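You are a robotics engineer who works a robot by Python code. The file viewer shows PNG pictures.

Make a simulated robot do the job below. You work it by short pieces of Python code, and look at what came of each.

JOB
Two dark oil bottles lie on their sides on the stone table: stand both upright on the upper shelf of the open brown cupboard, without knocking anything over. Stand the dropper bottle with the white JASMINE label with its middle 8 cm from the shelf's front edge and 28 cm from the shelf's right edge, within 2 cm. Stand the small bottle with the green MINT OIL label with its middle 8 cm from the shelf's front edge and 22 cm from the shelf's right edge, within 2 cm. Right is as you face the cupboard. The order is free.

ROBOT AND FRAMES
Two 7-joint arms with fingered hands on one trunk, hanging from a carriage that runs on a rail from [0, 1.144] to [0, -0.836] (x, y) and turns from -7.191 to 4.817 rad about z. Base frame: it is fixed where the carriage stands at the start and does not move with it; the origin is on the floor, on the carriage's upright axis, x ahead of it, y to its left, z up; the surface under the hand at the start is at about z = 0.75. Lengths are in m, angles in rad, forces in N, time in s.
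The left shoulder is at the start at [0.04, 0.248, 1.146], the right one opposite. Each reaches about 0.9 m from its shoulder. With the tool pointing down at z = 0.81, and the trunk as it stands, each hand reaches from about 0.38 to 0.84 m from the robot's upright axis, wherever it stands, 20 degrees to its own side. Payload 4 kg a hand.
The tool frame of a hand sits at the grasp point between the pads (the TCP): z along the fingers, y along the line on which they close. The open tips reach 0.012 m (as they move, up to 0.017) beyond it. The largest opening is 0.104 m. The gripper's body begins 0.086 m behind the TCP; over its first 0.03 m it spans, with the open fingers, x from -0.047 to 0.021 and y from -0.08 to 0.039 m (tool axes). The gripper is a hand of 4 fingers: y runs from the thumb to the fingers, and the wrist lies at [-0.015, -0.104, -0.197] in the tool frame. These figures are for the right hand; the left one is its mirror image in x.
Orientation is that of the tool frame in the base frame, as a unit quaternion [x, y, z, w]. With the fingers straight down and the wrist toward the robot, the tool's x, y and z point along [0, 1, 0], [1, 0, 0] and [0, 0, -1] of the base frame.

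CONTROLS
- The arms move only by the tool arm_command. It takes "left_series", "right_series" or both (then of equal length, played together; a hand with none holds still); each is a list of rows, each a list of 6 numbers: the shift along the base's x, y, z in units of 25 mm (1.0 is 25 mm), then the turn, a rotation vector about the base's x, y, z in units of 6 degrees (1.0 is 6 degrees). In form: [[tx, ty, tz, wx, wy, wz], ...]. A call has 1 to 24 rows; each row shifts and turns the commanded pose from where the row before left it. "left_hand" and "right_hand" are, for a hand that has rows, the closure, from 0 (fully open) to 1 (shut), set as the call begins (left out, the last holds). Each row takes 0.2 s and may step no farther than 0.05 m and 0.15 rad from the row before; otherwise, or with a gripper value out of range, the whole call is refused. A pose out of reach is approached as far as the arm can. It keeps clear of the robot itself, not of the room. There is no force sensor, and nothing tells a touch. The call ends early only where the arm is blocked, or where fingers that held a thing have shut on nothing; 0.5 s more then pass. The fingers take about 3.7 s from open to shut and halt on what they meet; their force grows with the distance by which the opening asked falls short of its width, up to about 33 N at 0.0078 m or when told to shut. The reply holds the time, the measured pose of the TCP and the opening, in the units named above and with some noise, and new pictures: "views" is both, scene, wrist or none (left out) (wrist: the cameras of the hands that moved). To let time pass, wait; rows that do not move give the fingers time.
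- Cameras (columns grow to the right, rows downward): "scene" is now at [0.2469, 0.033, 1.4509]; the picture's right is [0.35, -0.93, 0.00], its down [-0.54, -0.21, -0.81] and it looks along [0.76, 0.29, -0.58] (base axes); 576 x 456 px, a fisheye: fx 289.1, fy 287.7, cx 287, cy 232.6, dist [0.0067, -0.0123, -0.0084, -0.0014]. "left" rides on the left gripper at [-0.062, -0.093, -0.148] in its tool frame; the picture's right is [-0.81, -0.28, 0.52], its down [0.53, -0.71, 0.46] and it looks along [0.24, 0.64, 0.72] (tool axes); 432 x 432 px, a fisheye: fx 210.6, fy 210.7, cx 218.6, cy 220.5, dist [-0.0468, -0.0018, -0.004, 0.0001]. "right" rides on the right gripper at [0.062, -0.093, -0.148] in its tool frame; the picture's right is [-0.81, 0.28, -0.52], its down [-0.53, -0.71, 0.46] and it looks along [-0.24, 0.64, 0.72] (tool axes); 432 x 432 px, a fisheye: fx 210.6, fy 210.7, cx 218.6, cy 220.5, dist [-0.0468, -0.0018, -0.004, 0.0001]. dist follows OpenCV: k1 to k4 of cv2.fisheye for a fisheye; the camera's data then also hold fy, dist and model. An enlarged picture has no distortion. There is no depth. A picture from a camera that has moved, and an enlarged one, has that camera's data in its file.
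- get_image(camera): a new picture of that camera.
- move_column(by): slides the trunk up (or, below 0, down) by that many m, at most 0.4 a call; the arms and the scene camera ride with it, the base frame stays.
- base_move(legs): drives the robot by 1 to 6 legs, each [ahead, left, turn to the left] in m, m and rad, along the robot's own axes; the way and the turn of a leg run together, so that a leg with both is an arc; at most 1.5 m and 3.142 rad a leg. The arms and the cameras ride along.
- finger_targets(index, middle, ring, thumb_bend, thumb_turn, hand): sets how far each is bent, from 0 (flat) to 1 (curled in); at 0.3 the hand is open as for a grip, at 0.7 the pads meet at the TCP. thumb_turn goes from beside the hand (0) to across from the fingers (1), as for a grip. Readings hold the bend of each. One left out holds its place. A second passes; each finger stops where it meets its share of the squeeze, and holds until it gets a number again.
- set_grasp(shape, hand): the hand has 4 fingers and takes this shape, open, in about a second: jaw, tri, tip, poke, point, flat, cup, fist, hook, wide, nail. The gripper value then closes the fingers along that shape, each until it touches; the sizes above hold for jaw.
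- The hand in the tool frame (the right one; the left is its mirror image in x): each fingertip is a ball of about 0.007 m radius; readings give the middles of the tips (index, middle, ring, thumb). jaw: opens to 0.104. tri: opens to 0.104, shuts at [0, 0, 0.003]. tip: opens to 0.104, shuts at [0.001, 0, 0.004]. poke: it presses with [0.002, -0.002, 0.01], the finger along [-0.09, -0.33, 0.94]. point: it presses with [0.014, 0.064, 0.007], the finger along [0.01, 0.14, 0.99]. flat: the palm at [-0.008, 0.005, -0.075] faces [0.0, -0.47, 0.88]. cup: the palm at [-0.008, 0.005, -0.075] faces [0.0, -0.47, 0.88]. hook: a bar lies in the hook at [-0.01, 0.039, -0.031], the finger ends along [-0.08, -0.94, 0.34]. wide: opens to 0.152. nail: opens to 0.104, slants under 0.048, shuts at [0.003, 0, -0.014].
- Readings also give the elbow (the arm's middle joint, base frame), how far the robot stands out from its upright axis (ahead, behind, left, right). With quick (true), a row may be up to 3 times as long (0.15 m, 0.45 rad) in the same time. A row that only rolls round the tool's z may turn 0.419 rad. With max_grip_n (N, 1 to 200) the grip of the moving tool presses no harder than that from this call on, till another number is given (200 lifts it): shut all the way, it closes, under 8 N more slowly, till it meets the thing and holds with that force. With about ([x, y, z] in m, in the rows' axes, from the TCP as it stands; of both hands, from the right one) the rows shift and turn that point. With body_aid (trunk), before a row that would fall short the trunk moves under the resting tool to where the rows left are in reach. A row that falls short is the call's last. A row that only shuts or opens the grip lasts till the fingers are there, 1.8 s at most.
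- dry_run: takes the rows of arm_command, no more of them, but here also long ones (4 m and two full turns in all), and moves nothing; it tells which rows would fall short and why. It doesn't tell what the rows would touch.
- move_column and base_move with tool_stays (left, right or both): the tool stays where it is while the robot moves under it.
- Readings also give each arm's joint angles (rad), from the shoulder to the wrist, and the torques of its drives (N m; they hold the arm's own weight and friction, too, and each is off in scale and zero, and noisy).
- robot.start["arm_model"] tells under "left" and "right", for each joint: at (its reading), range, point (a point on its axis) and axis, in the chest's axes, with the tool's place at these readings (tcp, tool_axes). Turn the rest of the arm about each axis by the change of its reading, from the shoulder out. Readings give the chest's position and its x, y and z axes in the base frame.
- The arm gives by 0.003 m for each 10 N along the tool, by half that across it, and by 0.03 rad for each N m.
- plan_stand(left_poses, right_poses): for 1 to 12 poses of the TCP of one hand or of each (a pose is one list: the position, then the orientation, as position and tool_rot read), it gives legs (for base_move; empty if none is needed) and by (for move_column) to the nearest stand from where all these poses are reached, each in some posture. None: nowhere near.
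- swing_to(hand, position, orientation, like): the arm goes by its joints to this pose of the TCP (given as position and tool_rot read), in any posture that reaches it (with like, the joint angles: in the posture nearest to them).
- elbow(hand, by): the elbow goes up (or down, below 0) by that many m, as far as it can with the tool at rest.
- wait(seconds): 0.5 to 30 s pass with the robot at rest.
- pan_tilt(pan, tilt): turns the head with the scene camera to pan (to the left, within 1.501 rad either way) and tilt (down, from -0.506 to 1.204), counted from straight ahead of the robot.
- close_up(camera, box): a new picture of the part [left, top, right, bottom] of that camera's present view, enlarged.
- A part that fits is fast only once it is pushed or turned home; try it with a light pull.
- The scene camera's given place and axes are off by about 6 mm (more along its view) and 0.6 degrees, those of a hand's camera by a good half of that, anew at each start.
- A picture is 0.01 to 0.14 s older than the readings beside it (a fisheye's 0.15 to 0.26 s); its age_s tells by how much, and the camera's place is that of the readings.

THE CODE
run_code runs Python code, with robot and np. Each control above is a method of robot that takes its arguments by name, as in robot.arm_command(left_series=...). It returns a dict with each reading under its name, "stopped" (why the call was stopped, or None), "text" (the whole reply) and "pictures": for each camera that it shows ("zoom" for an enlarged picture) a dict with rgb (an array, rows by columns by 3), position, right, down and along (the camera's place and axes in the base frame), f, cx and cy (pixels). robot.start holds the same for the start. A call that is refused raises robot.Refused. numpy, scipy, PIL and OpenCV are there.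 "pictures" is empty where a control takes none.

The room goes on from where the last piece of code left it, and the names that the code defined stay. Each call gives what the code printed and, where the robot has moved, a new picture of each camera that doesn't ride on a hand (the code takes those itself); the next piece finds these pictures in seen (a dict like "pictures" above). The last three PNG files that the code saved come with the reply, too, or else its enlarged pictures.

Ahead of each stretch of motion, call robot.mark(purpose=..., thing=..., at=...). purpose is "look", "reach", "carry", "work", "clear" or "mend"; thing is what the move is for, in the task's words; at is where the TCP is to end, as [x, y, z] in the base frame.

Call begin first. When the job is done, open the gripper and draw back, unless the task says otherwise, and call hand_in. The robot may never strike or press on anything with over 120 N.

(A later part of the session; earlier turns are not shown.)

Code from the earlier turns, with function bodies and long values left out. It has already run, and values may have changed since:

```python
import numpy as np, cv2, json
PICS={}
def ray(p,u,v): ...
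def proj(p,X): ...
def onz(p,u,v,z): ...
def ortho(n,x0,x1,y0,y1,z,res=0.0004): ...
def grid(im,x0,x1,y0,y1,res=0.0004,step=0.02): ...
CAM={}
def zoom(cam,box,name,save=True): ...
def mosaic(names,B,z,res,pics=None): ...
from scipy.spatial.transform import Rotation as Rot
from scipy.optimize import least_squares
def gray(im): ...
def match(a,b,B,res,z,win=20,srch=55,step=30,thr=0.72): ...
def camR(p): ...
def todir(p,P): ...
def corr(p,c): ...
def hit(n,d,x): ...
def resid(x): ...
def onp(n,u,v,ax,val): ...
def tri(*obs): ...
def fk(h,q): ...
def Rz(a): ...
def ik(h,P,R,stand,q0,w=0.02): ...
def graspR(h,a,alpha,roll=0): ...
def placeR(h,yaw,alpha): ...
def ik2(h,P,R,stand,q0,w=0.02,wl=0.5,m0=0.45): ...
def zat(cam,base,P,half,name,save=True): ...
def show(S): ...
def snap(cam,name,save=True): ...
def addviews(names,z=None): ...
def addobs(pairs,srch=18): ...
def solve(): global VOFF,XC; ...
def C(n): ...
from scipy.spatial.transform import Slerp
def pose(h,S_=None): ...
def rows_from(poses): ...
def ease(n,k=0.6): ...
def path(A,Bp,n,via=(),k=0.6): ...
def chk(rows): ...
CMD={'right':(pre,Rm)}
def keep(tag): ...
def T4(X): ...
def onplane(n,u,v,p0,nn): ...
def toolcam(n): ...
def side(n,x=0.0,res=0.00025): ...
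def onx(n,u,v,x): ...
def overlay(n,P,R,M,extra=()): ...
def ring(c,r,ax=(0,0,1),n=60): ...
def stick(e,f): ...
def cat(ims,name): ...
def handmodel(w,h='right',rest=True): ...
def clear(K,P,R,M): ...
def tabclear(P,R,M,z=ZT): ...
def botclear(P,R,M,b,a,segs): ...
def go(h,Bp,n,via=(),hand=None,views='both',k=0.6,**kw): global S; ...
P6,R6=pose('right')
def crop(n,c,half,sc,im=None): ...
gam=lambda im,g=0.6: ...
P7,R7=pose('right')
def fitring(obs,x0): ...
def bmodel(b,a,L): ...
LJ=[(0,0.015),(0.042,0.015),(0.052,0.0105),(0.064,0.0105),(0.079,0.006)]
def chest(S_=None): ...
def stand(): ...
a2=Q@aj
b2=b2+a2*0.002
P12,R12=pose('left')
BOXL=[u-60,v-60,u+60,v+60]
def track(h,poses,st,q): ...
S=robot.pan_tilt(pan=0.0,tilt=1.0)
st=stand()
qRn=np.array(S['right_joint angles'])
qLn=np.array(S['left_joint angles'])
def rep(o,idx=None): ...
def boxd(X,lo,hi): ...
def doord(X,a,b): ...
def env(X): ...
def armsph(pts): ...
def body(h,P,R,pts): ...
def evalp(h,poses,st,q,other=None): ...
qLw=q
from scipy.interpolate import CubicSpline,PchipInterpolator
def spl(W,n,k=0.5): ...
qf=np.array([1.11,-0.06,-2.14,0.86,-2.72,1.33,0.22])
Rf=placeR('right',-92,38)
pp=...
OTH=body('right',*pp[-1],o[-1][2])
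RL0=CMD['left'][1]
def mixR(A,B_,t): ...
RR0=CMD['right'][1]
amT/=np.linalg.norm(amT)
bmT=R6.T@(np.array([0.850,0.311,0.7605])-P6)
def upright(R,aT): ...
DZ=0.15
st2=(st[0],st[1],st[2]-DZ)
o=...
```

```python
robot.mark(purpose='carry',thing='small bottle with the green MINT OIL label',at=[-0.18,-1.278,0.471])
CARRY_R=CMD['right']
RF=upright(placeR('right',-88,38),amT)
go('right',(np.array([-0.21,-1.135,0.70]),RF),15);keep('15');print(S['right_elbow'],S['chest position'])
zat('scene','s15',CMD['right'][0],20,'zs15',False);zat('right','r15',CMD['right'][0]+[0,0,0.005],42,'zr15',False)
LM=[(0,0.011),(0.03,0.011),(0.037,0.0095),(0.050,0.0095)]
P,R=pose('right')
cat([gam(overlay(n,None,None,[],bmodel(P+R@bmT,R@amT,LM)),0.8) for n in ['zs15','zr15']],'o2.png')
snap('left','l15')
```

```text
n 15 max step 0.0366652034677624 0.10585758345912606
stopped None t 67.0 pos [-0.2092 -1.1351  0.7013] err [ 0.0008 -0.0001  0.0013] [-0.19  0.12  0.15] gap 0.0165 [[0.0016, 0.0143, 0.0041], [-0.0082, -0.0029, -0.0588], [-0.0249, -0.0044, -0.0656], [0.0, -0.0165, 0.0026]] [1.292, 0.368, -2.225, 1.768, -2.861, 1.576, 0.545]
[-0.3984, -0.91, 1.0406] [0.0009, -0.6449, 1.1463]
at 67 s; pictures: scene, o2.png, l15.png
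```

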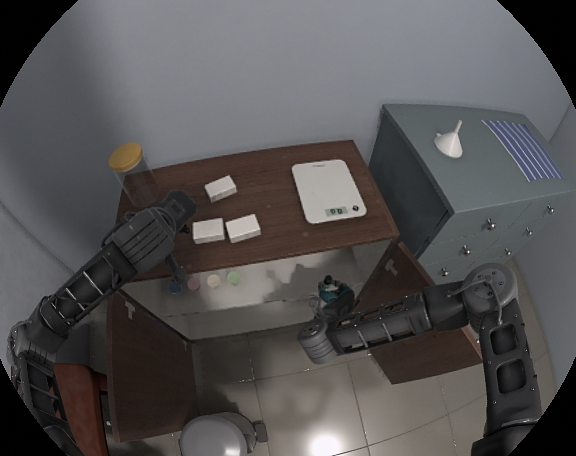

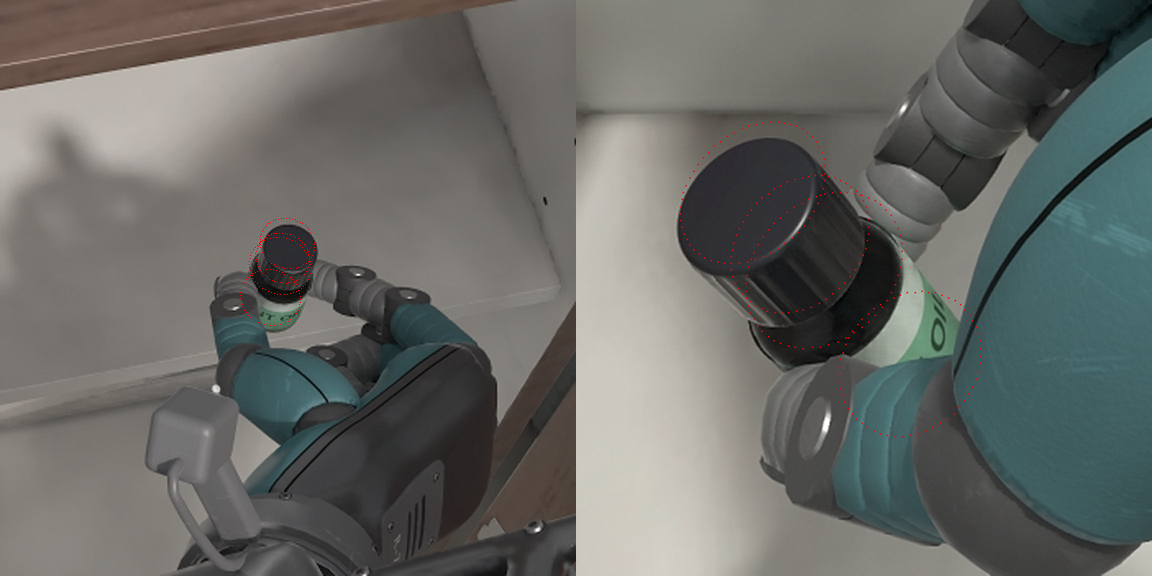

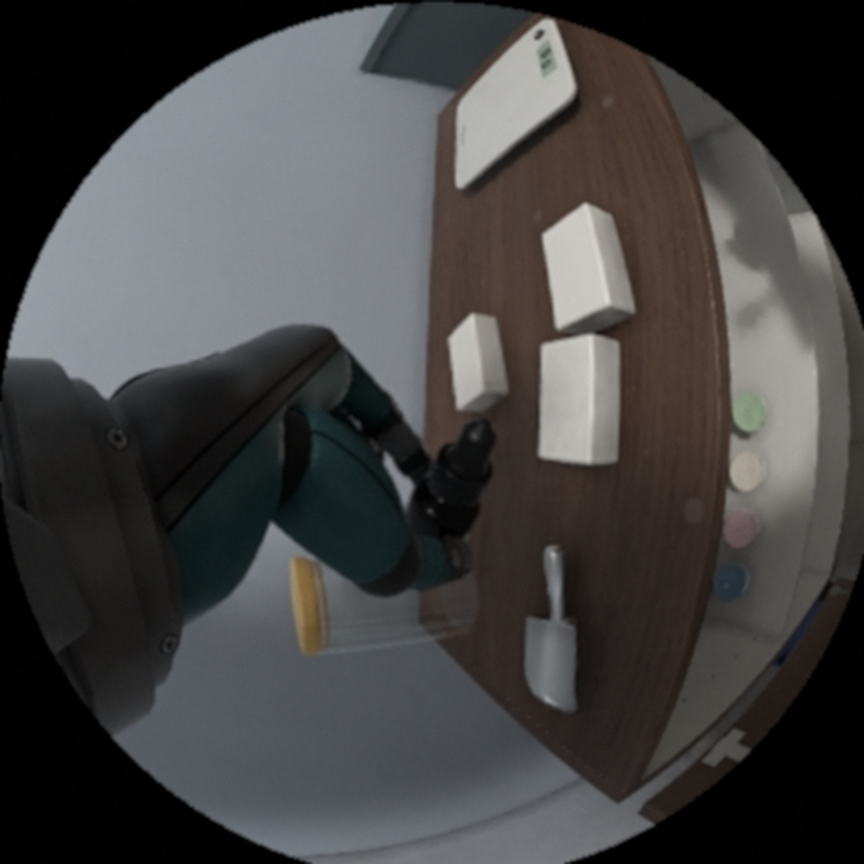

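```python
P15,R15=pose('right')
def big(n,Xc,half,sc,pts=(),g=0.7,cols=None):
    p=C(n);c=proj(p,Xc).round().astype(int);o=c-half
    Mx=np.array([[sc,0,-sc*o[0]],[0,sc,-sc*o[1]]],float)
    im=cv2.warpAffine(gam(p['rgb'],g),Mx,(int(2*half*sc),)*2,flags=cv2.INTER_CUBIC)
    q=dict(PICS[n]);q['f']=p['f']*sc;q['cx']=(p['cx']-o[0])*sc;q['cy']=(p['cy']-o[1])*sc;q['rgb']=im.copy();PICS[n+'B']=q;CAM[n+'B']=CAM[n]
    for X in pts:
        u,v=(proj(p,X)-o)*sc;cv2.circle(im,(int(round(u)),int(round(v))),1,(255,0,0),-1)
    return im
cat([big('zs7',P7,75,4),big('zs15',P15,75,4),big('zr15',P15+[0,0,0.01],150,2)],'o1.png')
for n,uv in [('zr7',((751-576)*.75,193*.75)),('zr15',((748-576)*.75,206*.75)),('zr6',((738-576)*0.75,181*0.75))]:print(n,ray(toolcam(n),*uv)[1])
```

```text
zr7 [-0.2324  0.5233  0.8198]
zr15 [-0.2352  0.5266  0.817 ]
zr6 [-0.235   0.5283  0.8159]
at 67 s; pictures: o1.png
```

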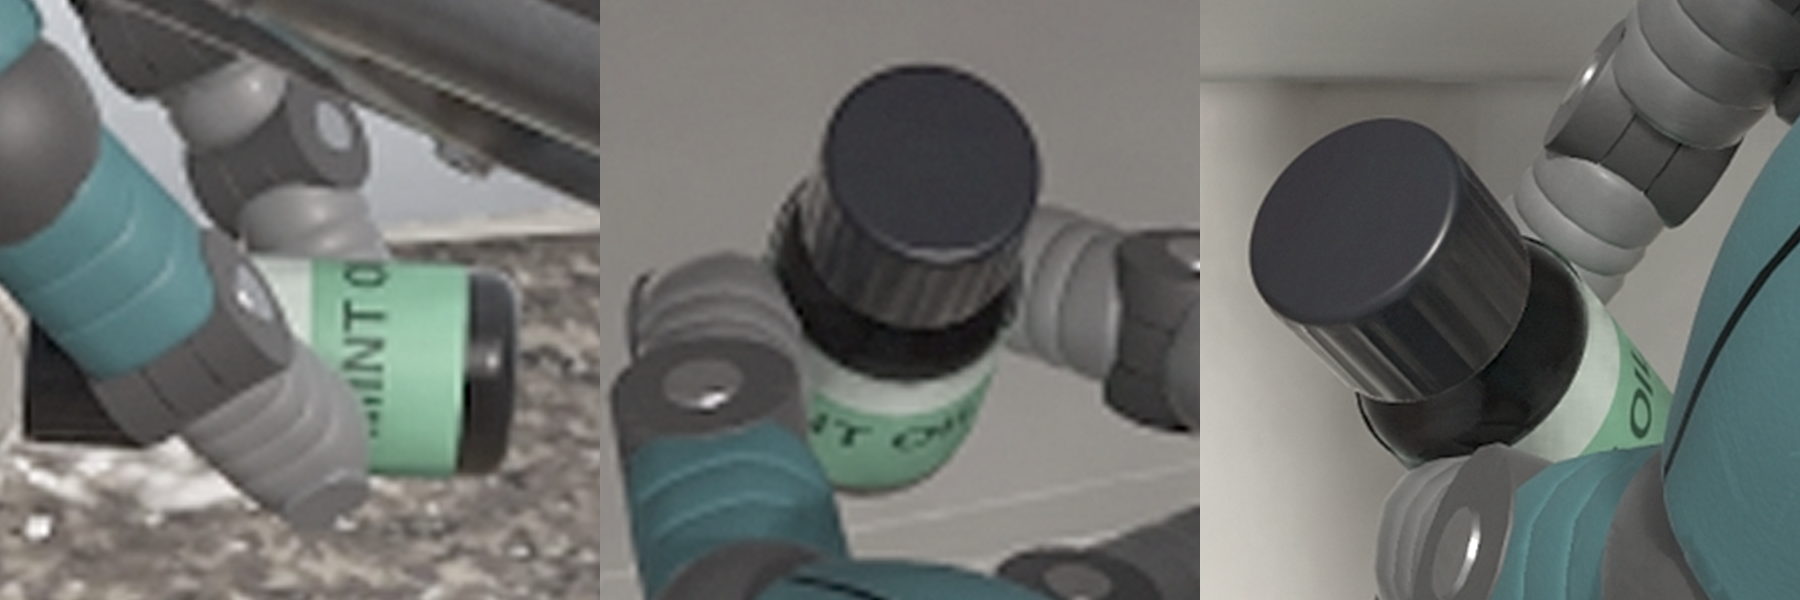

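```python
def fitbottle(obs,poses,b0,a0,par0,sig):
    names=list(obs);keys=list(par0);u=np.cross(a0,[0,1,0]);u/=np.linalg.norm(u);v=np.cross(a0,u);Cs={n:C(n) for n in names}
    def un(x):
        a=a0+u*x[3]+v*x[4];return b0+x[:3],a/np.linalg.norm(a),{k:par0[k]+x[5+i] for i,k in enumerate(keys)},x[5+len(keys):].reshape(-1,3)
    def f(x):
        b,a,pr,off=un(x);pr[0]=0;r=[]
        for i,n in enumerate(names):
            P,R=poses[n];p=Cs[n]
            for sk,rk,pts in obs[n]:
                X=(ring(P+off[i]+R@(b+a*pr[sk]),pr[rk],R@a,180)-p['position'])@camR(p)
                uv=np.stack([p['cx']+p['f']*X[:,0]/X[:,2],p['cy']+p['f']*X[:,1]/X[:,2]],1);e=np.roll(uv,-1,0)-uv
                for q in pts:
                    t=np.clip(((q-uv)*e).sum(1)/(e*e).sum(1),0,1);r.append(np.linalg.norm(uv+e*t[:,None]-q,axis=1).min()/2.5)
        return np.concatenate([r,off.ravel()/0.0008,x[5:5+len(keys)]/sig,x[3:5]/0.2])
    s=least_squares(f,np.zeros(5+len(keys)+3*len(names)),x_scale=0.001,diff_step=None)
    b,a,pr,off=un(s.x);print('b',b,'a',a,{k:round(float(v),4) for k,v in pr.items()},off,'rms',np.sqrt(np.mean(s.fun**2)),'sd deg',np.degrees(np.sqrt(np.diag(np.linalg.pinv(s.jac.T@s.jac))[3:5])));return b,a,pr
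obsM={'zs7B':[('s1','R',[(469,268),(466,370),(457,475)]),('s2','R',[(311,261),(311,340)]),(0,'rb',[(515,295),(513,380),(504,450)]),('L','rc',[(24,438),(27,320)])],
 'zs15B':[('L','rc',[(325,64),(222,160),(441,175),(260,86),(405,98),(335,264)]),('s3','R',[(305,382),(225,355),(395,345)]),('s2','R',[(300,416),(215,388),(388,378)]),('s1','R',[(275,492),(345,468)]),('s4','rc',[(318,331),(240,305),(400,298)])],
 'zr15B':[('L','rc',[(188,118),(50,255),(85,176),(255,158),(80,315)]),('s4','rc',[(205,402),(290,358),(329,270)]),('s3','R',[(388,318),(365,395),(315,445)]),('s2','R',[(418,340),(400,415),(370,455)])]}
bT,aT,prM=fitbottle(obsM,{'zs7B':(P7,R7),'zs15B':(P15,R15),'zr15B':(P15,R15)},bmT,amT,dict(s1=.005,s2=.022,s3=.029,s4=.037,L=.051,R=.011,rb=.009,rc=.009),0.002)
print('world axis',R15@aT,np.degrees(np.arccos((R15@aT)[2])))
LM=[(0,prM['rb']),(prM['s1'],prM['R']),(prM['s3'],prM['R']),(prM['s4'],prM['rc']),(prM['L'],prM['rc'])]
cat([big('zs7',P7,75,4,bmodel(P7+R7@bT,R7@aT,LM)),big('zs15',P15,75,4,bmodel(P15+R15@bT,R15@aT,LM)),big('zr15',P15+[0,0,0.01],150,2,bmodel(P15+R15@bT,R15@aT,LM))],'o1.png')
```

```text
b [-0.0173  0.0015  0.0162] a [ 0.8242 -0.1367 -0.5495] {'s1': 0.0049, 's2': 0.0214, 's3': 0.028, 's4': 0.0368, 'L': 0.0502, 'R': 0.0109, 'rb': 0.0089, 'rc': 0.0096} [[-0.0012  0.0016 -0.0019]
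 [-0.0014  0.0029 -0.0007]
 [-0.0001 -0.0009 -0.0005]] rms 0.9236248475362506 sd deg [0.3654 0.4168]
world axis [-0.0216 -0.0376  0.9991] 2.484343538284015
at 67 s; pictures: o1.png
```

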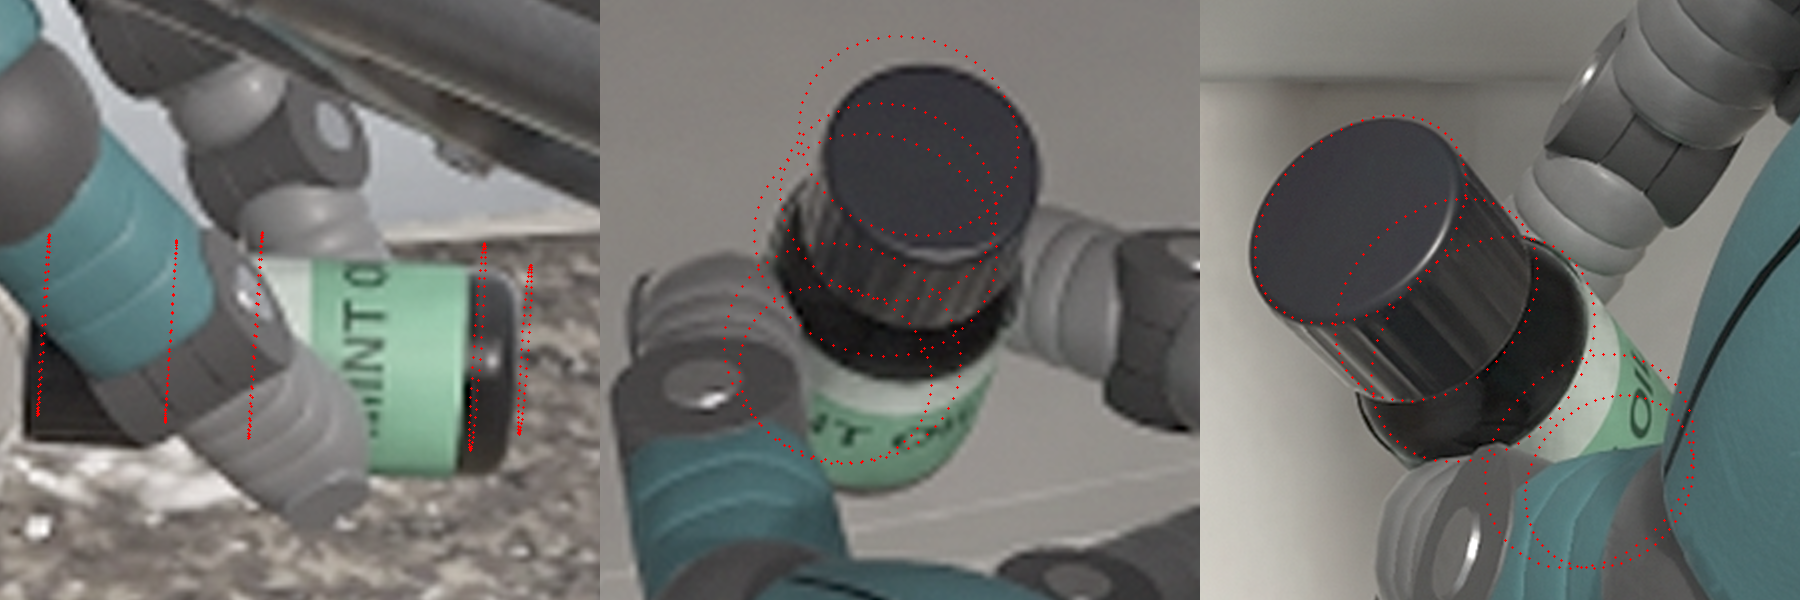

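```python
amT,bmT=aT,bT+aT*0.0008
S=robot.move_column(by=-0.15,tool_stays='left');show(S);print(S['left_elbow'],S['right_elbow'])
CMD['left']=pose('left');CMD['right']=pose('right')
RF=upright(RF,amT);TM=np.array([-0.180,-1.2805,0.450]);PM=TM-RF@bmT;print(PM)
via=[[-0.19,-1.24,0.53]]
o=evalp('right',path(CMD['right'],(PM+[0,0,0.012],RF),9,via),stand(),np.array(S['right_joint angles']))
if S['stopped'] is None:
    go('right',(PM+[0,0,0.012],RF),9,via=via);keep('16')
    zat('scene','s16',PM,20,'zs16',False);zat('right','r16',PM+[0,0,0.005],50,'zr16',False)
    P,R=pose('right')
    cat([gam(overlay(n,None,None,[],np.vstack([bmodel(P+R@bmT,R@amT,LM[::4]),ring(TM,0.02)])),0.8) for n in ['zs16','zr16']],'o2.png')
    snap('right','r16');zat('scene','s16',[-0.39,-1.23,0.55],40,'zc16')
```

```text
stopped None
time_s 69.8
left_position [0.138, -1.2494, 0.9358]
left_tool_rot [0.878, -0.343, 0.312, 0.12]
left_finger_gap 0.025
left_fingertips [[-0.002, 0.0175, 0.0041], [0.0085, -0.0013, -0.0586], [0.026, -0.0056, -0.0652], [-0.0014, -0.0209, 0.003]]
left_joint angles [1.136, 0.803, -0.773, 2.079, 0.658, -1.705, 0.03]
right_position [-0.2088, -1.1356, 0.5513]
right_tool_rot [-0.616, 0.641, -0.376, -0.262]
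right_finger_gap 0.0165
right_fingertips [[0.0016, 0.0143, 0.0041], [-0.0082, -0.0029, -0.0588], [-0.0249, -0.0044, -0.0656], [0.0, -0.0165, 0.0026]]
right_joint angles [1.29, 0.37, -2.222, 1.768, -2.862, 1.574, 0.543]
robot x, y, heading [-0.0031, -0.6434, -1.754]
chest position [0.0008, -0.644, 0.998]
[0.4102, -0.9935, 0.9155] [-0.3997, -0.9066, 0.8898]
[-0.1819 -1.2767  0.4726]
  margin 0.02 err 0.0 {'doorL': 0.415, 'doorR': 0.062, 'top': 0.101, 'items': 0.147, 'shelf': 0.019, 'table': 0.569} end [ 1.11  0.   -2.2   0.92 -2.79  1.18  0.41] [-0.28 -0.92  0.84]
n 9 max step 0.02848601702340396 0.008092321243135909
stopped None t 72.1 pos [-0.1829 -1.2769  0.4847] err [-0.001  -0.0002  0.0001] [-0.2  -0.18 -0.34] gap 0.0165 [[0.0016, 0.0143, 0.0041], [-0.0082, -0.0029, -0.0588], [-0.0249, -0.0044, -0.0656], [0.0, -0.0165, 0.0026]] [1.096, 0.021, -2.159, 0.934, -2.824, 1.196, 0.4]
zc16 6.38 times; it has an f, cx and cy of its own (576, 576, 3)
at 72 s; pictures: scene, o2.png, r16.png, zc16.png
```

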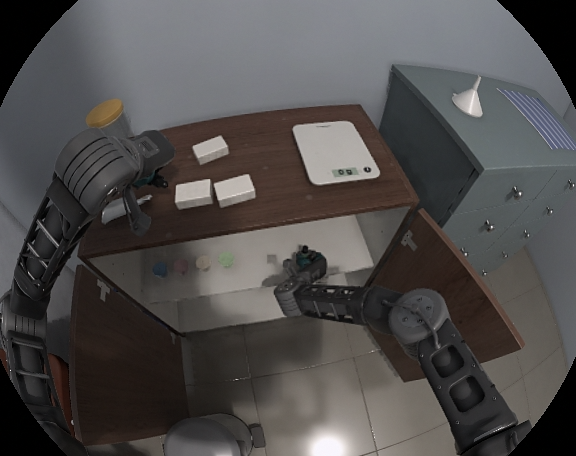

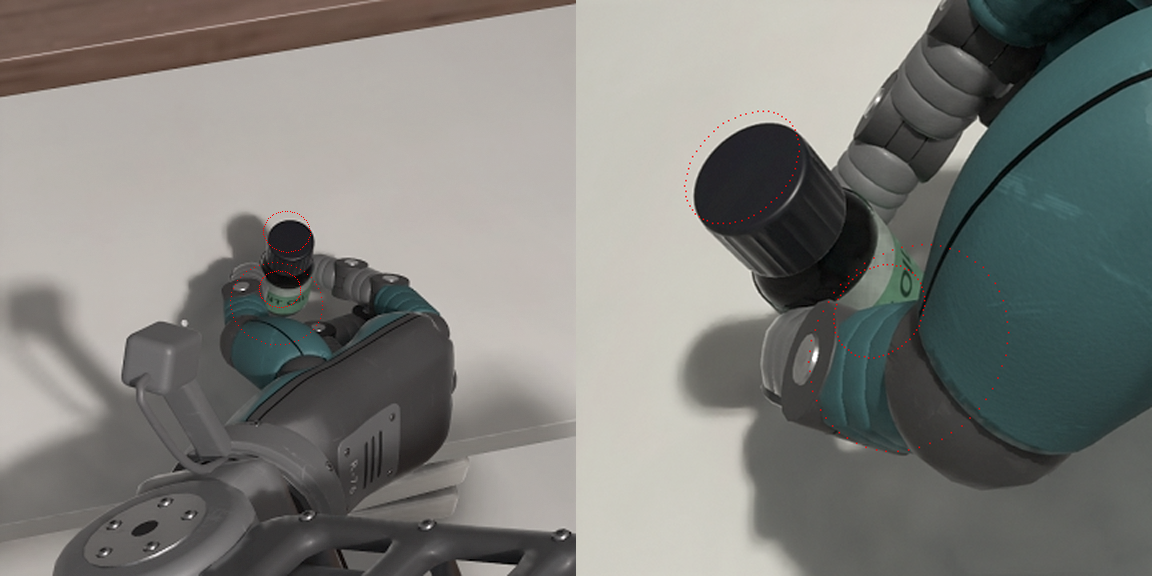

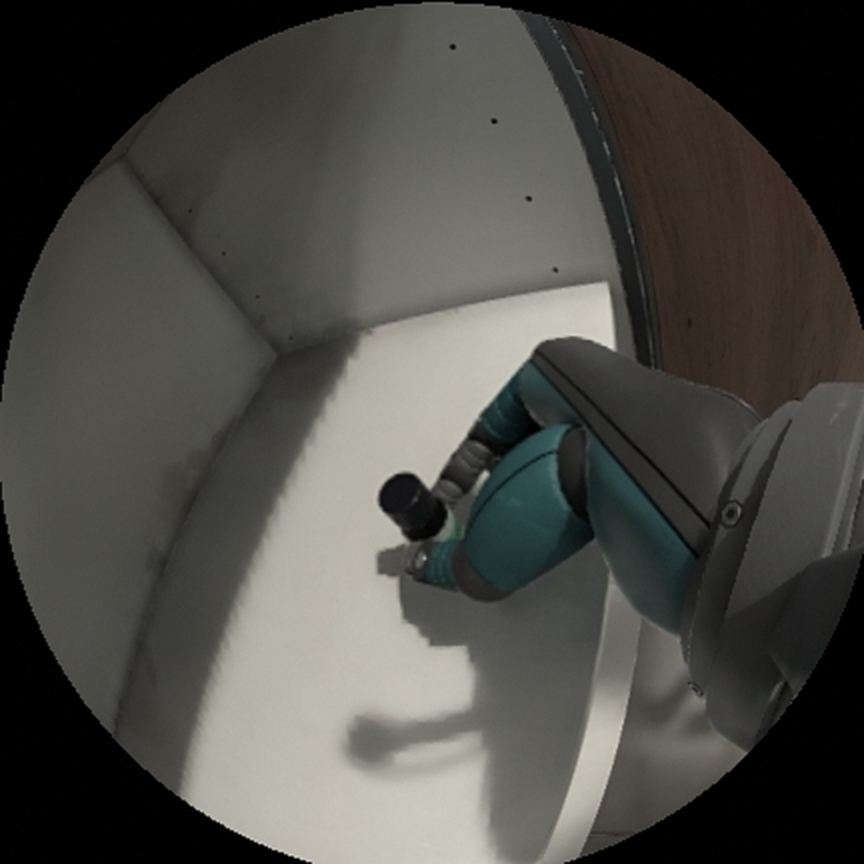

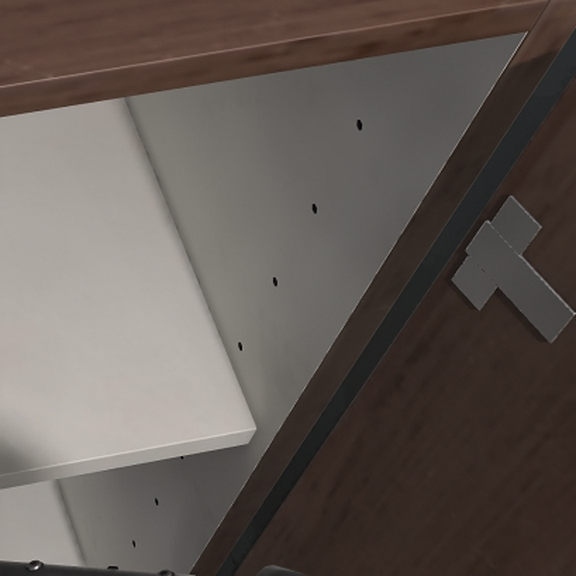

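```python
print('corner',tri(('zc16',256,429),('r16',303.7,141)),tri(('zc1b',302,398),('zc14',246,438),('zc16',256,429),('r16',303.7,141)))
print('hole4',tri(('zc16',240.5,346.5),('r16',277.5,134.7)))
print('hole3',tri(('zc16',275,282),('r16',264.2,99.2)))
print('back corner',onp('r16',138.5,177,0,-0.400))
print('front edge',onp('r16',304.5,289,1,-1.2005),onp('r16',294.3,360,1,-1.2005),onp('r16',271,428,1,-1.2005))
print('cap top',tri(('zs16',291,241),('zr16',(748-576)*.75,179*.75)),P+R@(bmT+amT*prM['L']))
zoom('right',[265,275,335,365],'ze16');zoom('right',[255,110,325,180],'ze16b');
```

```text
corner (array([-0.4018, -1.2049,  0.4446]), [0.0006, 0.0006]) (array([-0.4015, -1.204 ,  0.4451]), [0.001, 0.0021, 0.0002, 0.0014])
hole4 (array([-0.4028, -1.2432,  0.4625]), [0.0013, 0.0013])
hole3 (array([-0.4024, -1.2431,  0.5268]), [0.0013, 0.0013])
back corner [-0.4    -1.5756  0.4494]
front edge [-0.157  -1.2005  0.4928] [-0.1088 -1.2005  0.4801] [-0.0534 -1.2005  0.4847]
cap top (array([-0.1817, -1.2797,  0.5083]), [0.0019, 0.0019]) [-0.1811 -1.2806  0.5123]
ze16 2.72 times; it has an f, cx and cy of its own (432, 432, 3)
ze16b 4.35 times; it has an f, cx and cy of its own (432, 432, 3)
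at 72 s; pictures: ze16.png, ze16b.png
```

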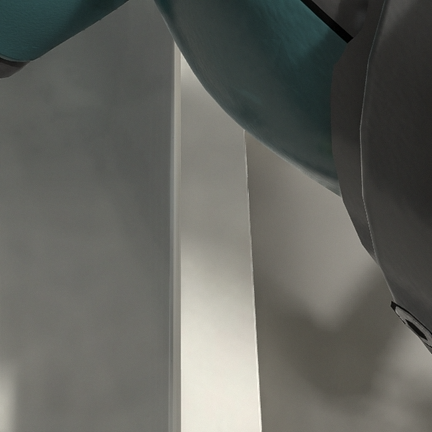

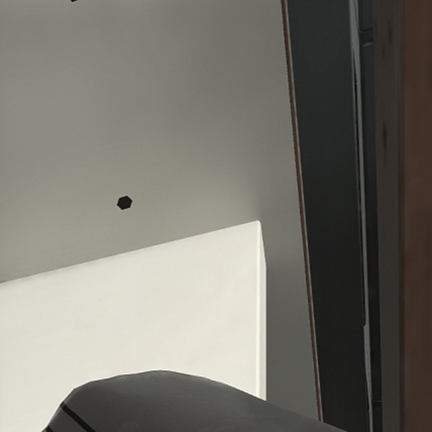

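```python
zoom('right',[205,10,285,110],'ze16c');zoom('right',[80,90,180,190],'ze16d');zoom('right',[240,360,305,425],'ze16e');
```

```text
ze16c 0.91 times; it has an f, cx and cy of its own (432, 432, 3)
ze16d 2.48 times; it has an f, cx and cy of its own (432, 432, 3)
ze16e 1.02 times; it has an f, cx and cy of its own (432, 432, 3)
at 72 s; pictures: ze16c.png, ze16d.png, ze16e.png
```

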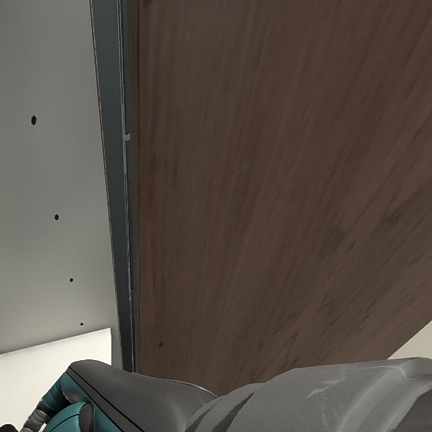

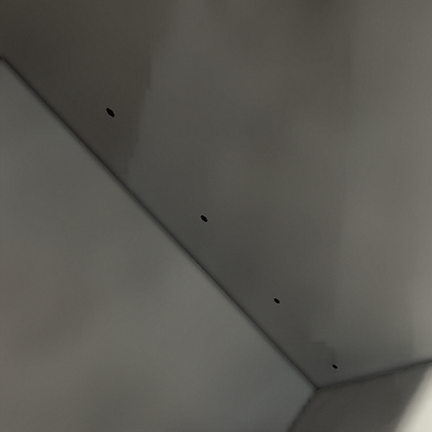

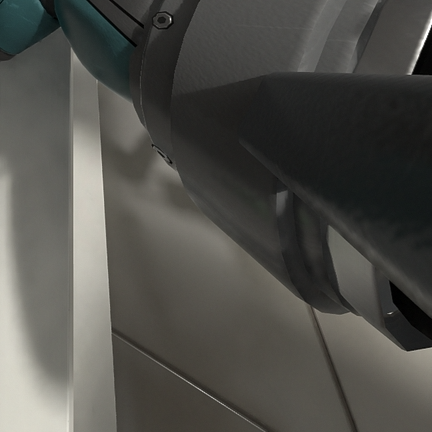

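```python
def blob(n,u,v,r=7):
    g=PICS[n]['rgb'].astype(float).mean(-1)[int(v)-r:int(v)+r+1,int(u)-r:int(u)+r+1];bg=np.percentile(g,70);w=np.clip(0.85*bg-g,0,None);yy,xx=np.mgrid[-r:r+1,-r:r+1]
    return np.array([int(u)+(w*xx).sum()/w.sum(),int(v)+(w*yy).sum()/w.sum()])
def pnp(holes,edges,sides,base):
    Cs={n:C(n) for n in {h[0] for h in holes+edges+sides}};o0=C(base)['position']
    def cam(n,x):
        p=dict(Cs[n]);Rr=Rot.from_rotvec(x[3:6]).as_matrix();p['position']=p['position']+x[:3]
        for k in ['right','down','along']:p[k]=Rr@p[k]
        return p
    def f(x):
        r=[]
        for n,uv,back,k in holes:
            o,d=ray(cam(n,x),*uv);X=np.array([-0.400,-1.237-back*(0.30+x[6]),0.4684+0.0639*k])-o;r+=list(np.cross(d,X/np.linalg.norm(X))/0.0007)
        for n,uv in edges:
            o,d=ray(cam(n,x),*uv);nn=np.cross(d,[1,0,0]);r.append(nn@(np.array([0,-1.2000+x[7],0.449+x[8]])-o)/np.linalg.norm(nn)/0.0004)
        for n,uv in sides:
            o,d=ray(cam(n,x),*uv);nn=np.cross(d,[0,1,0]);r.append(nn@(np.array([-0.4,0,0.450+x[8]])-o)/np.linalg.norm(nn)/0.0004)
        return np.concatenate([r,x[:3]/0.01,x[3:6]/0.02,[x[6]/0.02,x[7]/0.001,x[8]/0.001]])
    s=least_squares(f,np.zeros(9),x_scale=0.001);print(s.x,'rms',np.sqrt(np.mean(s.fun**2)),np.sqrt(np.diag(np.linalg.inv(s.jac.T@s.jac))))
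    return lambda X:o0+s.x[:3]+Rot.from_rotvec(s.x[3:6]).apply(X-o0)
H=[('ze16b',blob('ze16b',125,203,13),0,0)]+[('ze16c',blob('ze16c',u,v,r),0,k) for u,v,r,k in [(71,280,5,1),(56,217,6,2),(33,120,8,3)]]+[('ze16d',blob('ze16d',u,v),1,k) for u,v,k in [(335,367,0),(277,301,1),(204,218,2),(110,112,3)]]
T=pnp(H,[('ze16',(180.5,100)),('ze16',(180.5,430)),('ze16e',(73,430))],[('ze16b',(0,282)),('ze16b',(256,220.5))],'r16')
print('base by hand cam',T(P+R@bT),'by reading',P+R@bT,'cap',T(P+R@(bT+aT*prM['L'])))
H=[('zc16',blob('zc16',u,v,9),0,k) for u,v,k in [(240,346,0),(275,282,1),(314,209,2),(359,125,3),(157,502,-3),(134,544,-4)]]
for n,uv,b,k in H:print(k,onp(n,*uv,0,-0.4))
```

```text
[-0.0006  0.006   0.0032  0.0004  0.0018 -0.0011 -0.0088  0.0019  0.0006] rms 0.46754600222153786 [0.0006 0.0005 0.0008 0.0007 0.0027 0.0019 0.0007 0.0006 0.0004]
base by hand cam [-0.1819 -1.2746  0.4646] by reading [-0.181  -1.2808  0.4613] cap [-0.182  -1.2745  0.5148]
0 [-0.4    -1.2398  0.4675]
1 [-0.4    -1.2399  0.5312]
2 [-0.4    -1.2399  0.5949]
3 [-0.4    -1.2399  0.6586]
-3 [-0.4    -1.2397  0.2765]
-4 [-0.4    -1.2397  0.2128]
at 72 s; pictures: none, as the robot has not moved
```

```python
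print(S['right_joint torques'])
u,v=proj(C('r16'),PM+[0,0,0.005]);BOXR=[u-50,v-50,u+50,v+50]
go('right',(CMD['right'][0]+[0.001,-0.003,-0.014],RF),4,via=[CMD['right'][0]+[0.001,-0.003,-0.005]]);keep('17');print(S['right_joint torques'])
zat('scene','s17',PM,20,'zs17',False);zoom('right',BOXR,'zr17',False)
cat([gam(PICS[n]['rgb'],0.8) for n in ['zs17','zr16','zr17']],'o2.png')
def shift(a,b,box):
    x0,y0,x1,y1=box;A=PICS[a]['rgb'].mean(-1).astype(np.float32)[y0:y1,x0:x1];Bb=PICS[b]['rgb'].mean(-1).astype(np.float32)[y0:y1,x0:x1]
    W=np.eye(2,3,dtype=np.float32);_,W=cv2.findTransformECC(A,Bb,W,cv2.MOTION_TRANSLATION);return W[:,2]
print('cap shift px',shift('zr16','zr17',(80,85,190,200)),PICS['zr16']['cx'],PICS['zr17']['cx'])
def track_pnp(tag,prev):
    pass
for k,b in [('',[265,275,335,365]),('b',[255,110,325,180]),('c',[205,10,285,110]),('d',[80,90,180,190])]:zoom('right',b,'ze17'+k,False)
cat([PICS['ze17'+k]['rgb'] for k in ['','b','c','d']],'o1.png')
```

```text
[16.83, -2.09, 6.74, -1.53, -1.03, 0.84, -0.01]
n 4 max step 0.005362256218417397 0.0
stopped None t 73.4 pos [-0.1823 -1.2809  0.4697] err [-0.0014 -0.0012 -0.0009] [-0.2  -0.18 -0.34] gap 0.0165 [[0.0018, 0.0126, 0.004], [-0.0082, -0.0029, -0.0588], [-0.0249, -0.0044, -0.0656], [0.0014, -0.0167, 0.003]] [1.054, -0.021, -2.164, 0.831, -2.829, 1.148, 0.394]
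[14.89, -1.5, 5.49, -1.92, -0.85, 0.65, -0.08]
cap shift px [-3.1503 -0.508 ] 205.0 205.0
at 73 s; pictures: scene, o2.png, o1.png
```

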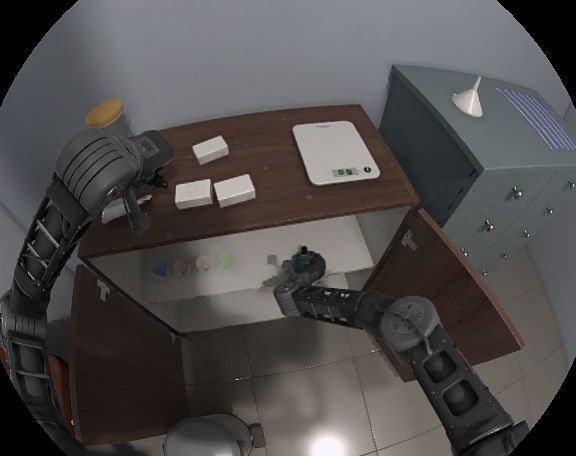

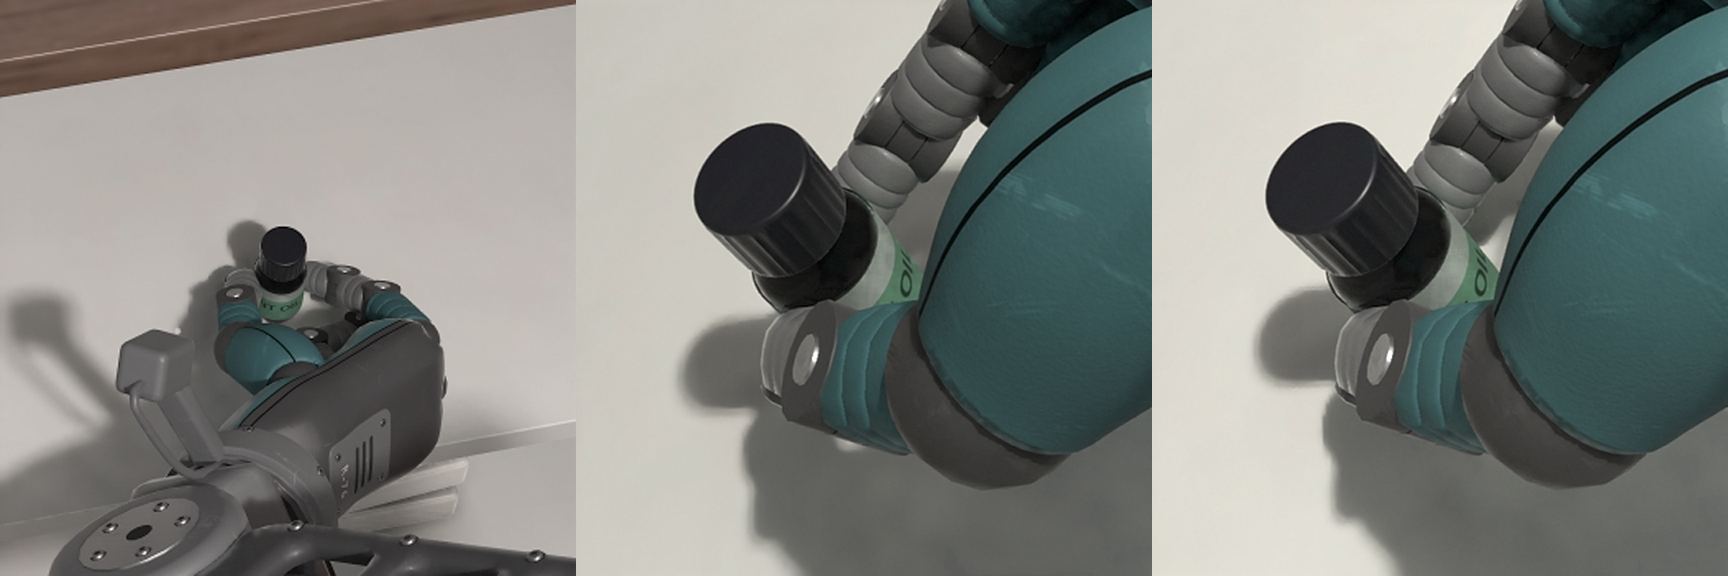

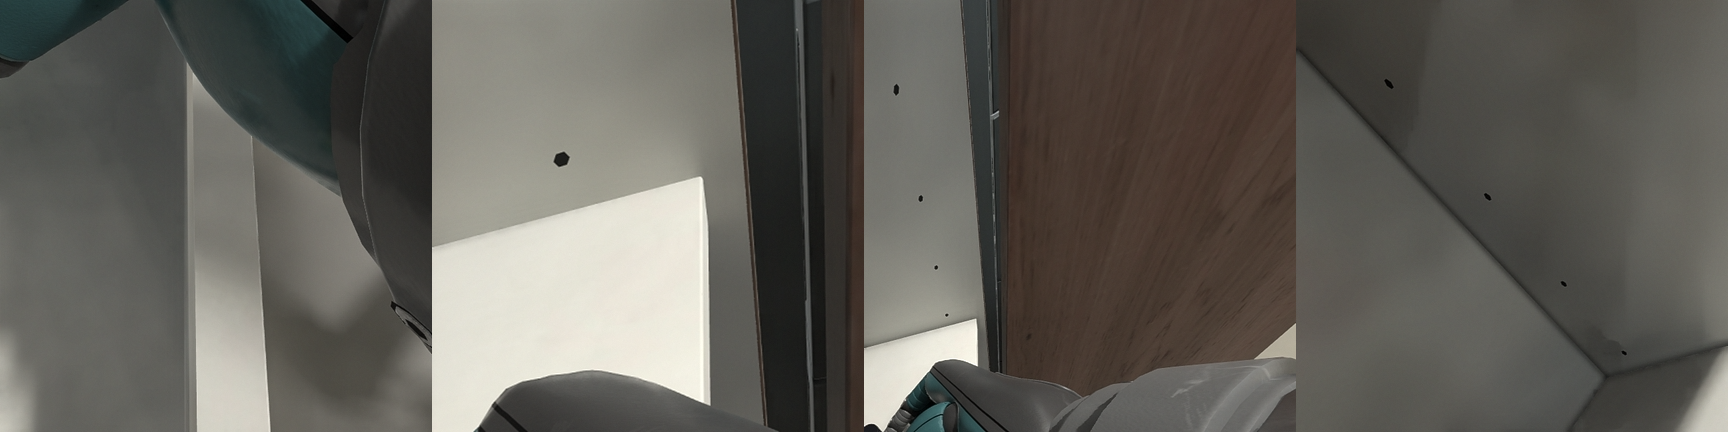

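```python
robot.mark(purpose='clear',thing='small bottle with the green MINT OIL label',at=[-0.36,-1.11,0.92])
S=robot.arm_command(right_series=[[0]*6],right_hand=0.56,views='both');keep('18');print(S['stopped'],S['right_finger_gap'],S['right_fingertips'])
zat('scene','s18',PM,20,'zs18',False);zoom('right',BOXR,'zr18',False)
cat([gam(PICS[n]['rgb'],0.8) for n in ['zs18','zr18']],'o2.png')
st2=stand();qb=np.array(S['right_joint angles']);qa=np.array(S['left_joint angles'])
P0_=CMD['right'][0]
for Wm,t1,We,t2 in [([-0.21,-1.13,0.66],0.0,[-0.38,-1.13,0.92],0.5),([-0.2,-1.14,0.68],0.1,[-0.40,-1.14,0.92],0.7),([-0.25,-1.14,0.68],0.2,[-0.40,-1.14,0.92],0.7)]:
  for RE in [RR0,placeR('right',-90,90)]:
    W=[CMD['right'],(P0_+[0,0.055,0.05],RF),(Wm,mixR(RF,RE,t1)),(We,mixR(RF,RE,t2))]
    o=evalp('right',spl(W,20),st2,qb);print('   ',np.array([x[0] for x in o]).min(0).round(2),np.array([x[0] for x in o]).max(0).round(2),o[-1][2][5])
```

```text
None 0.0453 [[0.0002, 0.03, 0.0042], [-0.0088, -0.0045, -0.0483], [-0.0246, -0.0069, -0.0563], [0.0002, -0.0301, 0.003]]
  margin 0.02 err 0.0 {'doorL': 0.412, 'doorR': 0.073, 'top': 0.044, 'items': 0.107, 'shelf': 0.005, 'table': 0.569} end [ 2.16  1.15 -1.97  2.2  -2.13  1.46 -0.8 ] [-0.56 -0.72  1.08]
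    [ 1.05 -0.03 -2.17  0.83 -2.84  1.15 -0.8 ] [ 2.16  1.15 -1.97  2.31 -2.13  1.73  0.51] [-0.3192 -0.9832  1.0774]
  margin 0.02 err 0.0 {'doorL': 0.412, 'doorR': 0.073, 'top': 0.047, 'items': 0.11, 'shelf': 0.005, 'table': 0.569} end [ 2.07  0.98 -1.85  2.07 -1.98  1.73 -0.59] [-0.53 -0.77  1.09]
    [ 1.05 -0.03 -2.18  0.83 -2.84  1.15 -0.59] [ 2.07  0.98 -1.85  2.24 -1.98  1.73  0.51] [-0.2887 -1.0236  1.0942]
  margin 0.02 err 0.0 {'doorL': 0.412, 'doorR': 0.077, 'top': 0.034, 'items': 0.096, 'shelf': 0.005, 'table': 0.569} end [ 2.16  1.12 -1.96  2.08 -2.03  1.45 -1.08] [-0.55 -0.73  1.08]
    [ 1.05 -0.03 -2.17  0.83 -2.84  1.15 -1.08] [ 2.16  1.12 -1.96  2.24 -2.03  1.69  0.47] [-0.3426 -1.011   1.0934]
  margin 0.02 err 0.0 {'doorL': 0.412, 'doorR': 0.077, 'top': 0.037, 'items': 0.1, 'shelf': 0.005, 'table': 0.569} end [ 2.02  0.91 -1.81  1.88 -1.9   1.82 -0.8 ] [-0.52 -0.79  1.09]
    [ 1.05 -0.03 -2.17  0.83 -2.84  1.15 -0.8 ] [ 2.02  0.91 -1.81  2.14 -1.9   1.82  0.47] [-0.3038 -1.0687  1.1089]
  margin 0.02 err 0.0 {'doorL': 0.412, 'doorR': 0.051, 'top': 0.033, 'items': 0.095, 'shelf': 0.005, 'table': 0.569} end [ 2.25  1.1  -2.07  2.08 -2.01  1.41 -1.07] [-0.55 -0.73  1.09]
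    [ 1.05 -0.03 -2.2   0.83 -2.84  1.15 -1.07] [ 2.25  1.1  -2.07  2.23 -2.01  1.58  0.46] [-0.3426 -1.011   1.0934]
  margin 0.02 err 0.0 {'doorL': 0.412, 'doorR': 0.052, 'top': 0.038, 'items': 0.101, 'shelf': 0.005, 'table': 0.569} end [ 2.08  0.9  -1.88  1.88 -1.87  1.79 -0.79] [-0.52 -0.79  1.1 ]
    [ 1.05 -0.03 -2.17  0.83 -2.84  1.15 -0.79] [ 2.08  0.9  -1.88  2.12 -1.87  1.79  0.46] [-0.3038 -1.0687  1.1089]
at 75 s; pictures: scene, o2.png
```

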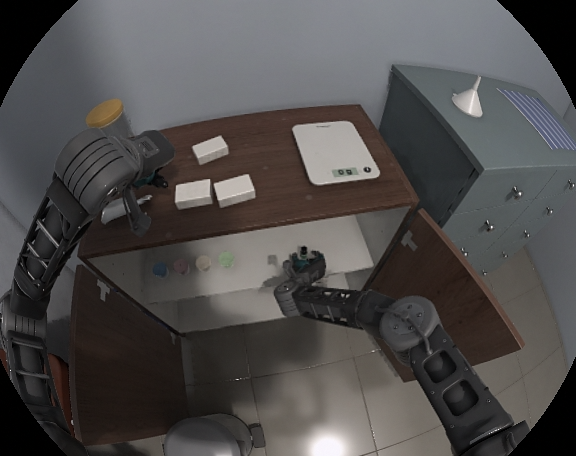

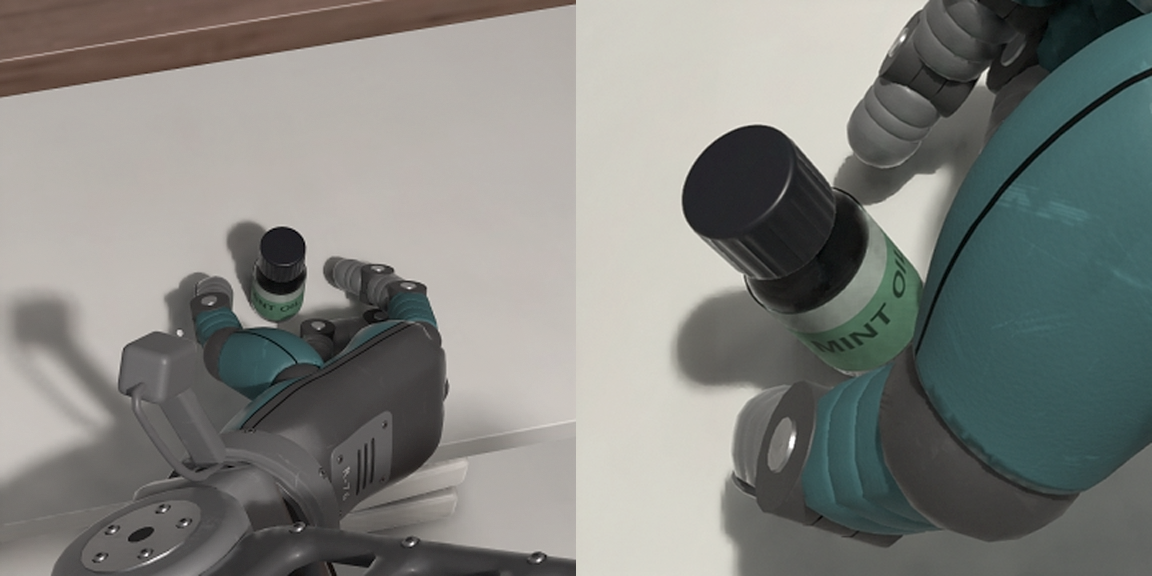

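```python
W=[CMD['right'],(P0_+[0,0.055,0.045],RF),([-0.21,-1.125,0.66],RF),([-0.40,-1.12,0.92],mixR(RF,RR0,0.55))]
ppR=spl(W,21);o=evalp('right',ppR,st2,qb);OR=body('right',*ppR[-1],o[-1][2])
ajT=R12.T@a2;bjT=R12.T@(b2-P12);print(ajT,bjT)
RL0=CMD['left'][1];RFL=upright(placeR('left',-132,39),ajT)
WL=[CMD['left'],([-0.11,-1.13,0.90],mixR(RL0,RFL,0.2)),([-0.17,-1.12,0.68],mixR(RL0,RFL,0.6)),([-0.13,-1.2,0.55],RFL)]
o=evalp('left',spl(WL,24),st2,qa,OR)
rows=chk(rows_from(ppR));d=robot.dry_run(right_series=rows)['text'];print(d)
if d.startswith('every row'):
    S=robot.arm_command(right_series=rows,views='both');CMD['right']=ppR[-1];show(S);keep('19');print(S['right_elbow'],S['left_elbow'])
    zat('scene','s19',[-0.27,-1.27,0.46],55,'zs19')
```

```text
margin 0.02 err 0.0 {'doorL': 0.412, 'doorR': 0.072, 'top': 0.053, 'items': 0.116, 'shelf': 0.005, 'table': 0.569} end [ 2.19  1.21 -1.99  2.2  -2.11  1.45 -0.91] [-0.56 -0.7   1.07]
[-0.7779  0.002  -0.6283] [ 0.0215 -0.0006  0.0196]
  margin 0.02 err 0.0 {'doorL': 0.043, 'doorR': 0.21, 'top': 0.036, 'items': 0.085, 'shelf': 0.09, 'table': 0.302, 'other': 0.115} end [ 0.6   0.2  -1.33  1.43 -0.43 -1.36  2.72] [ 0.24 -0.92  0.73]
n 21 max step 0.04020956741537174 0.06373476566596656
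every row is in reach
right fingertips at the last pose, as now bent (base frame): [[-0.428, -1.131, 0.916], [-0.408, -1.087, 0.956], [-0.411, -1.069, 0.954], [-0.371, -1.111, 0.917]]
stopped None
time_s 79.4
left_position [0.1379, -1.2493, 0.9354]
left_tool_rot [0.878, -0.343, 0.312, 0.12]
left_finger_gap 0.0231
left_fingertips [[0.0, 0.0176, 0.0037], [0.0085, -0.0013, -0.0586], [0.026, -0.0056, -0.0652], [0.0012, -0.0205, 0.0021]]
left_joint angles [1.136, 0.803, -0.773, 2.079, 0.66, -1.705, 0.03]
right_position [-0.4024, -1.1201, 0.9196]
right_tool_rot [0.783, -0.56, 0.222, 0.154]
right_finger_gap 0.0452
right_fingertips [[0.0002, 0.03, 0.0042], [-0.0088, -0.0045, -0.0483], [-0.0246, -0.0069, -0.0563], [0.0002, -0.0301, 0.003]]
right_joint angles [2.192, 1.213, -1.986, 2.204, -2.108, 1.454, -0.909]
robot x, y, heading [-0.0031, -0.6434, -1.754]
chest position [-0.0003, -0.6447, 0.9956]
[-0.5639, -0.7009, 1.0682] [0.4079, -0.9927, 0.9173]
zs19 4.92 times; it has an f, cx and cy of its own (576, 576, 3)
at 79 s; pictures: scene, zs19.png
```

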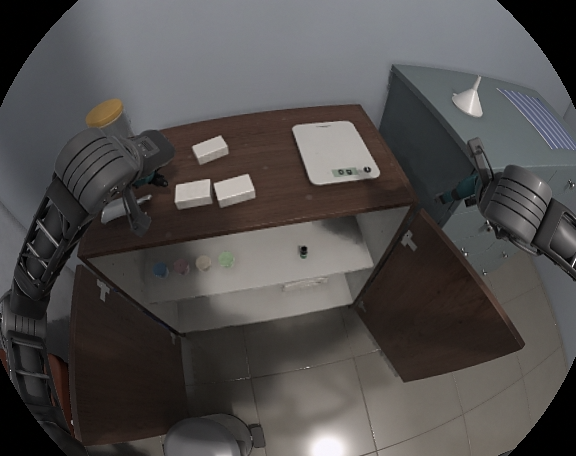

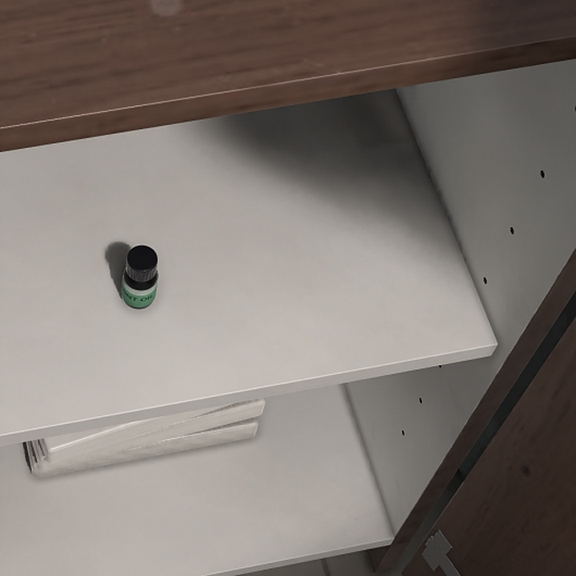

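```python
c=onp('zs19',497,344,2,0.45);m=onp('zs19',142.5,258,2,0.5002);print(c,m,'from right',m[0]-c[0],'from front',onp('zs19',170,403,2,0.45)[1]-m[1])
zoom('left',BOXL,'zl19',False);zat('scene','s19',S['left_position'],25,'zsj19',False);zat('right','r19',S['left_position'],18,'zrj19',False)
P19,R19=pose('left')
cat([gam(PICS[n]['rgb'],0.7) for n in ['zl13','zl19']],'o1.png')
cat([gam(overlay(n,None,None,[],bmodel(P19+R19@bjT,R19@ajT,LJ)),0.7) for n in ['zsj19','zrj19']],'o2.png')
st2=stand();qa=np.array(S['left_joint angles'])
for A,ya,ala,Bw,yb,alb in [([-0.10,-1.13,0.90],-165,100,[-0.17,-1.12,0.70],-150,60),([-0.12,-1.125,0.90],-160,90,[-0.19,-1.125,0.70],-145,50),([-0.13,-1.125,0.91],-150,105,[-0.2,-1.125,0.70],-145,70),([-0.13,-1.125,0.91],-155,75,[-0.2,-1.125,0.70],-145,45)]:
    WL=[CMD['left'],(A,placeR('left',ya,ala)),(Bw,placeR('left',yb,alb)),([-0.135,-1.19,0.56],RFL)]
    o=evalp('left',spl(WL,24),st2,qa,OR);print('   ',np.array([x[0] for x in o]).min(0).round(2),np.array([x[0] for x in o]).max(0).round(2))
```

```text
[-0.399  -1.2013  0.45  ] [-0.1804 -1.28    0.5002] from right 0.2185678224319094 from front 0.07792251673745887
Traceback (most recent call last):
  File "code58", line 3, in <module>
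    zoom('left',BOXL,'zl19',False);zat('scene','s19',S['left_position'],25,'zsj19',False);zat('right','r19',S['left_position'],18,'zrj19',False)
                                                                                          ~~~^^^^^^^^^^^^^^^^^^^^^^^^^^^^^^^^^^^^^^^^^^^^^^^^^^^
  File "code12", line 11, in zat
    return zoom(cam,[u-half,v-half,u+half,v+half],name,save)
  File "code7", line 10, in zoom
    z=robot.close_up(camera=cam,box=[int(round(b)) for b in box])
Refused: the op, or a key or number that it needs
at 79 s; pictures: 191_zoom.png, 192_zoom.png
```

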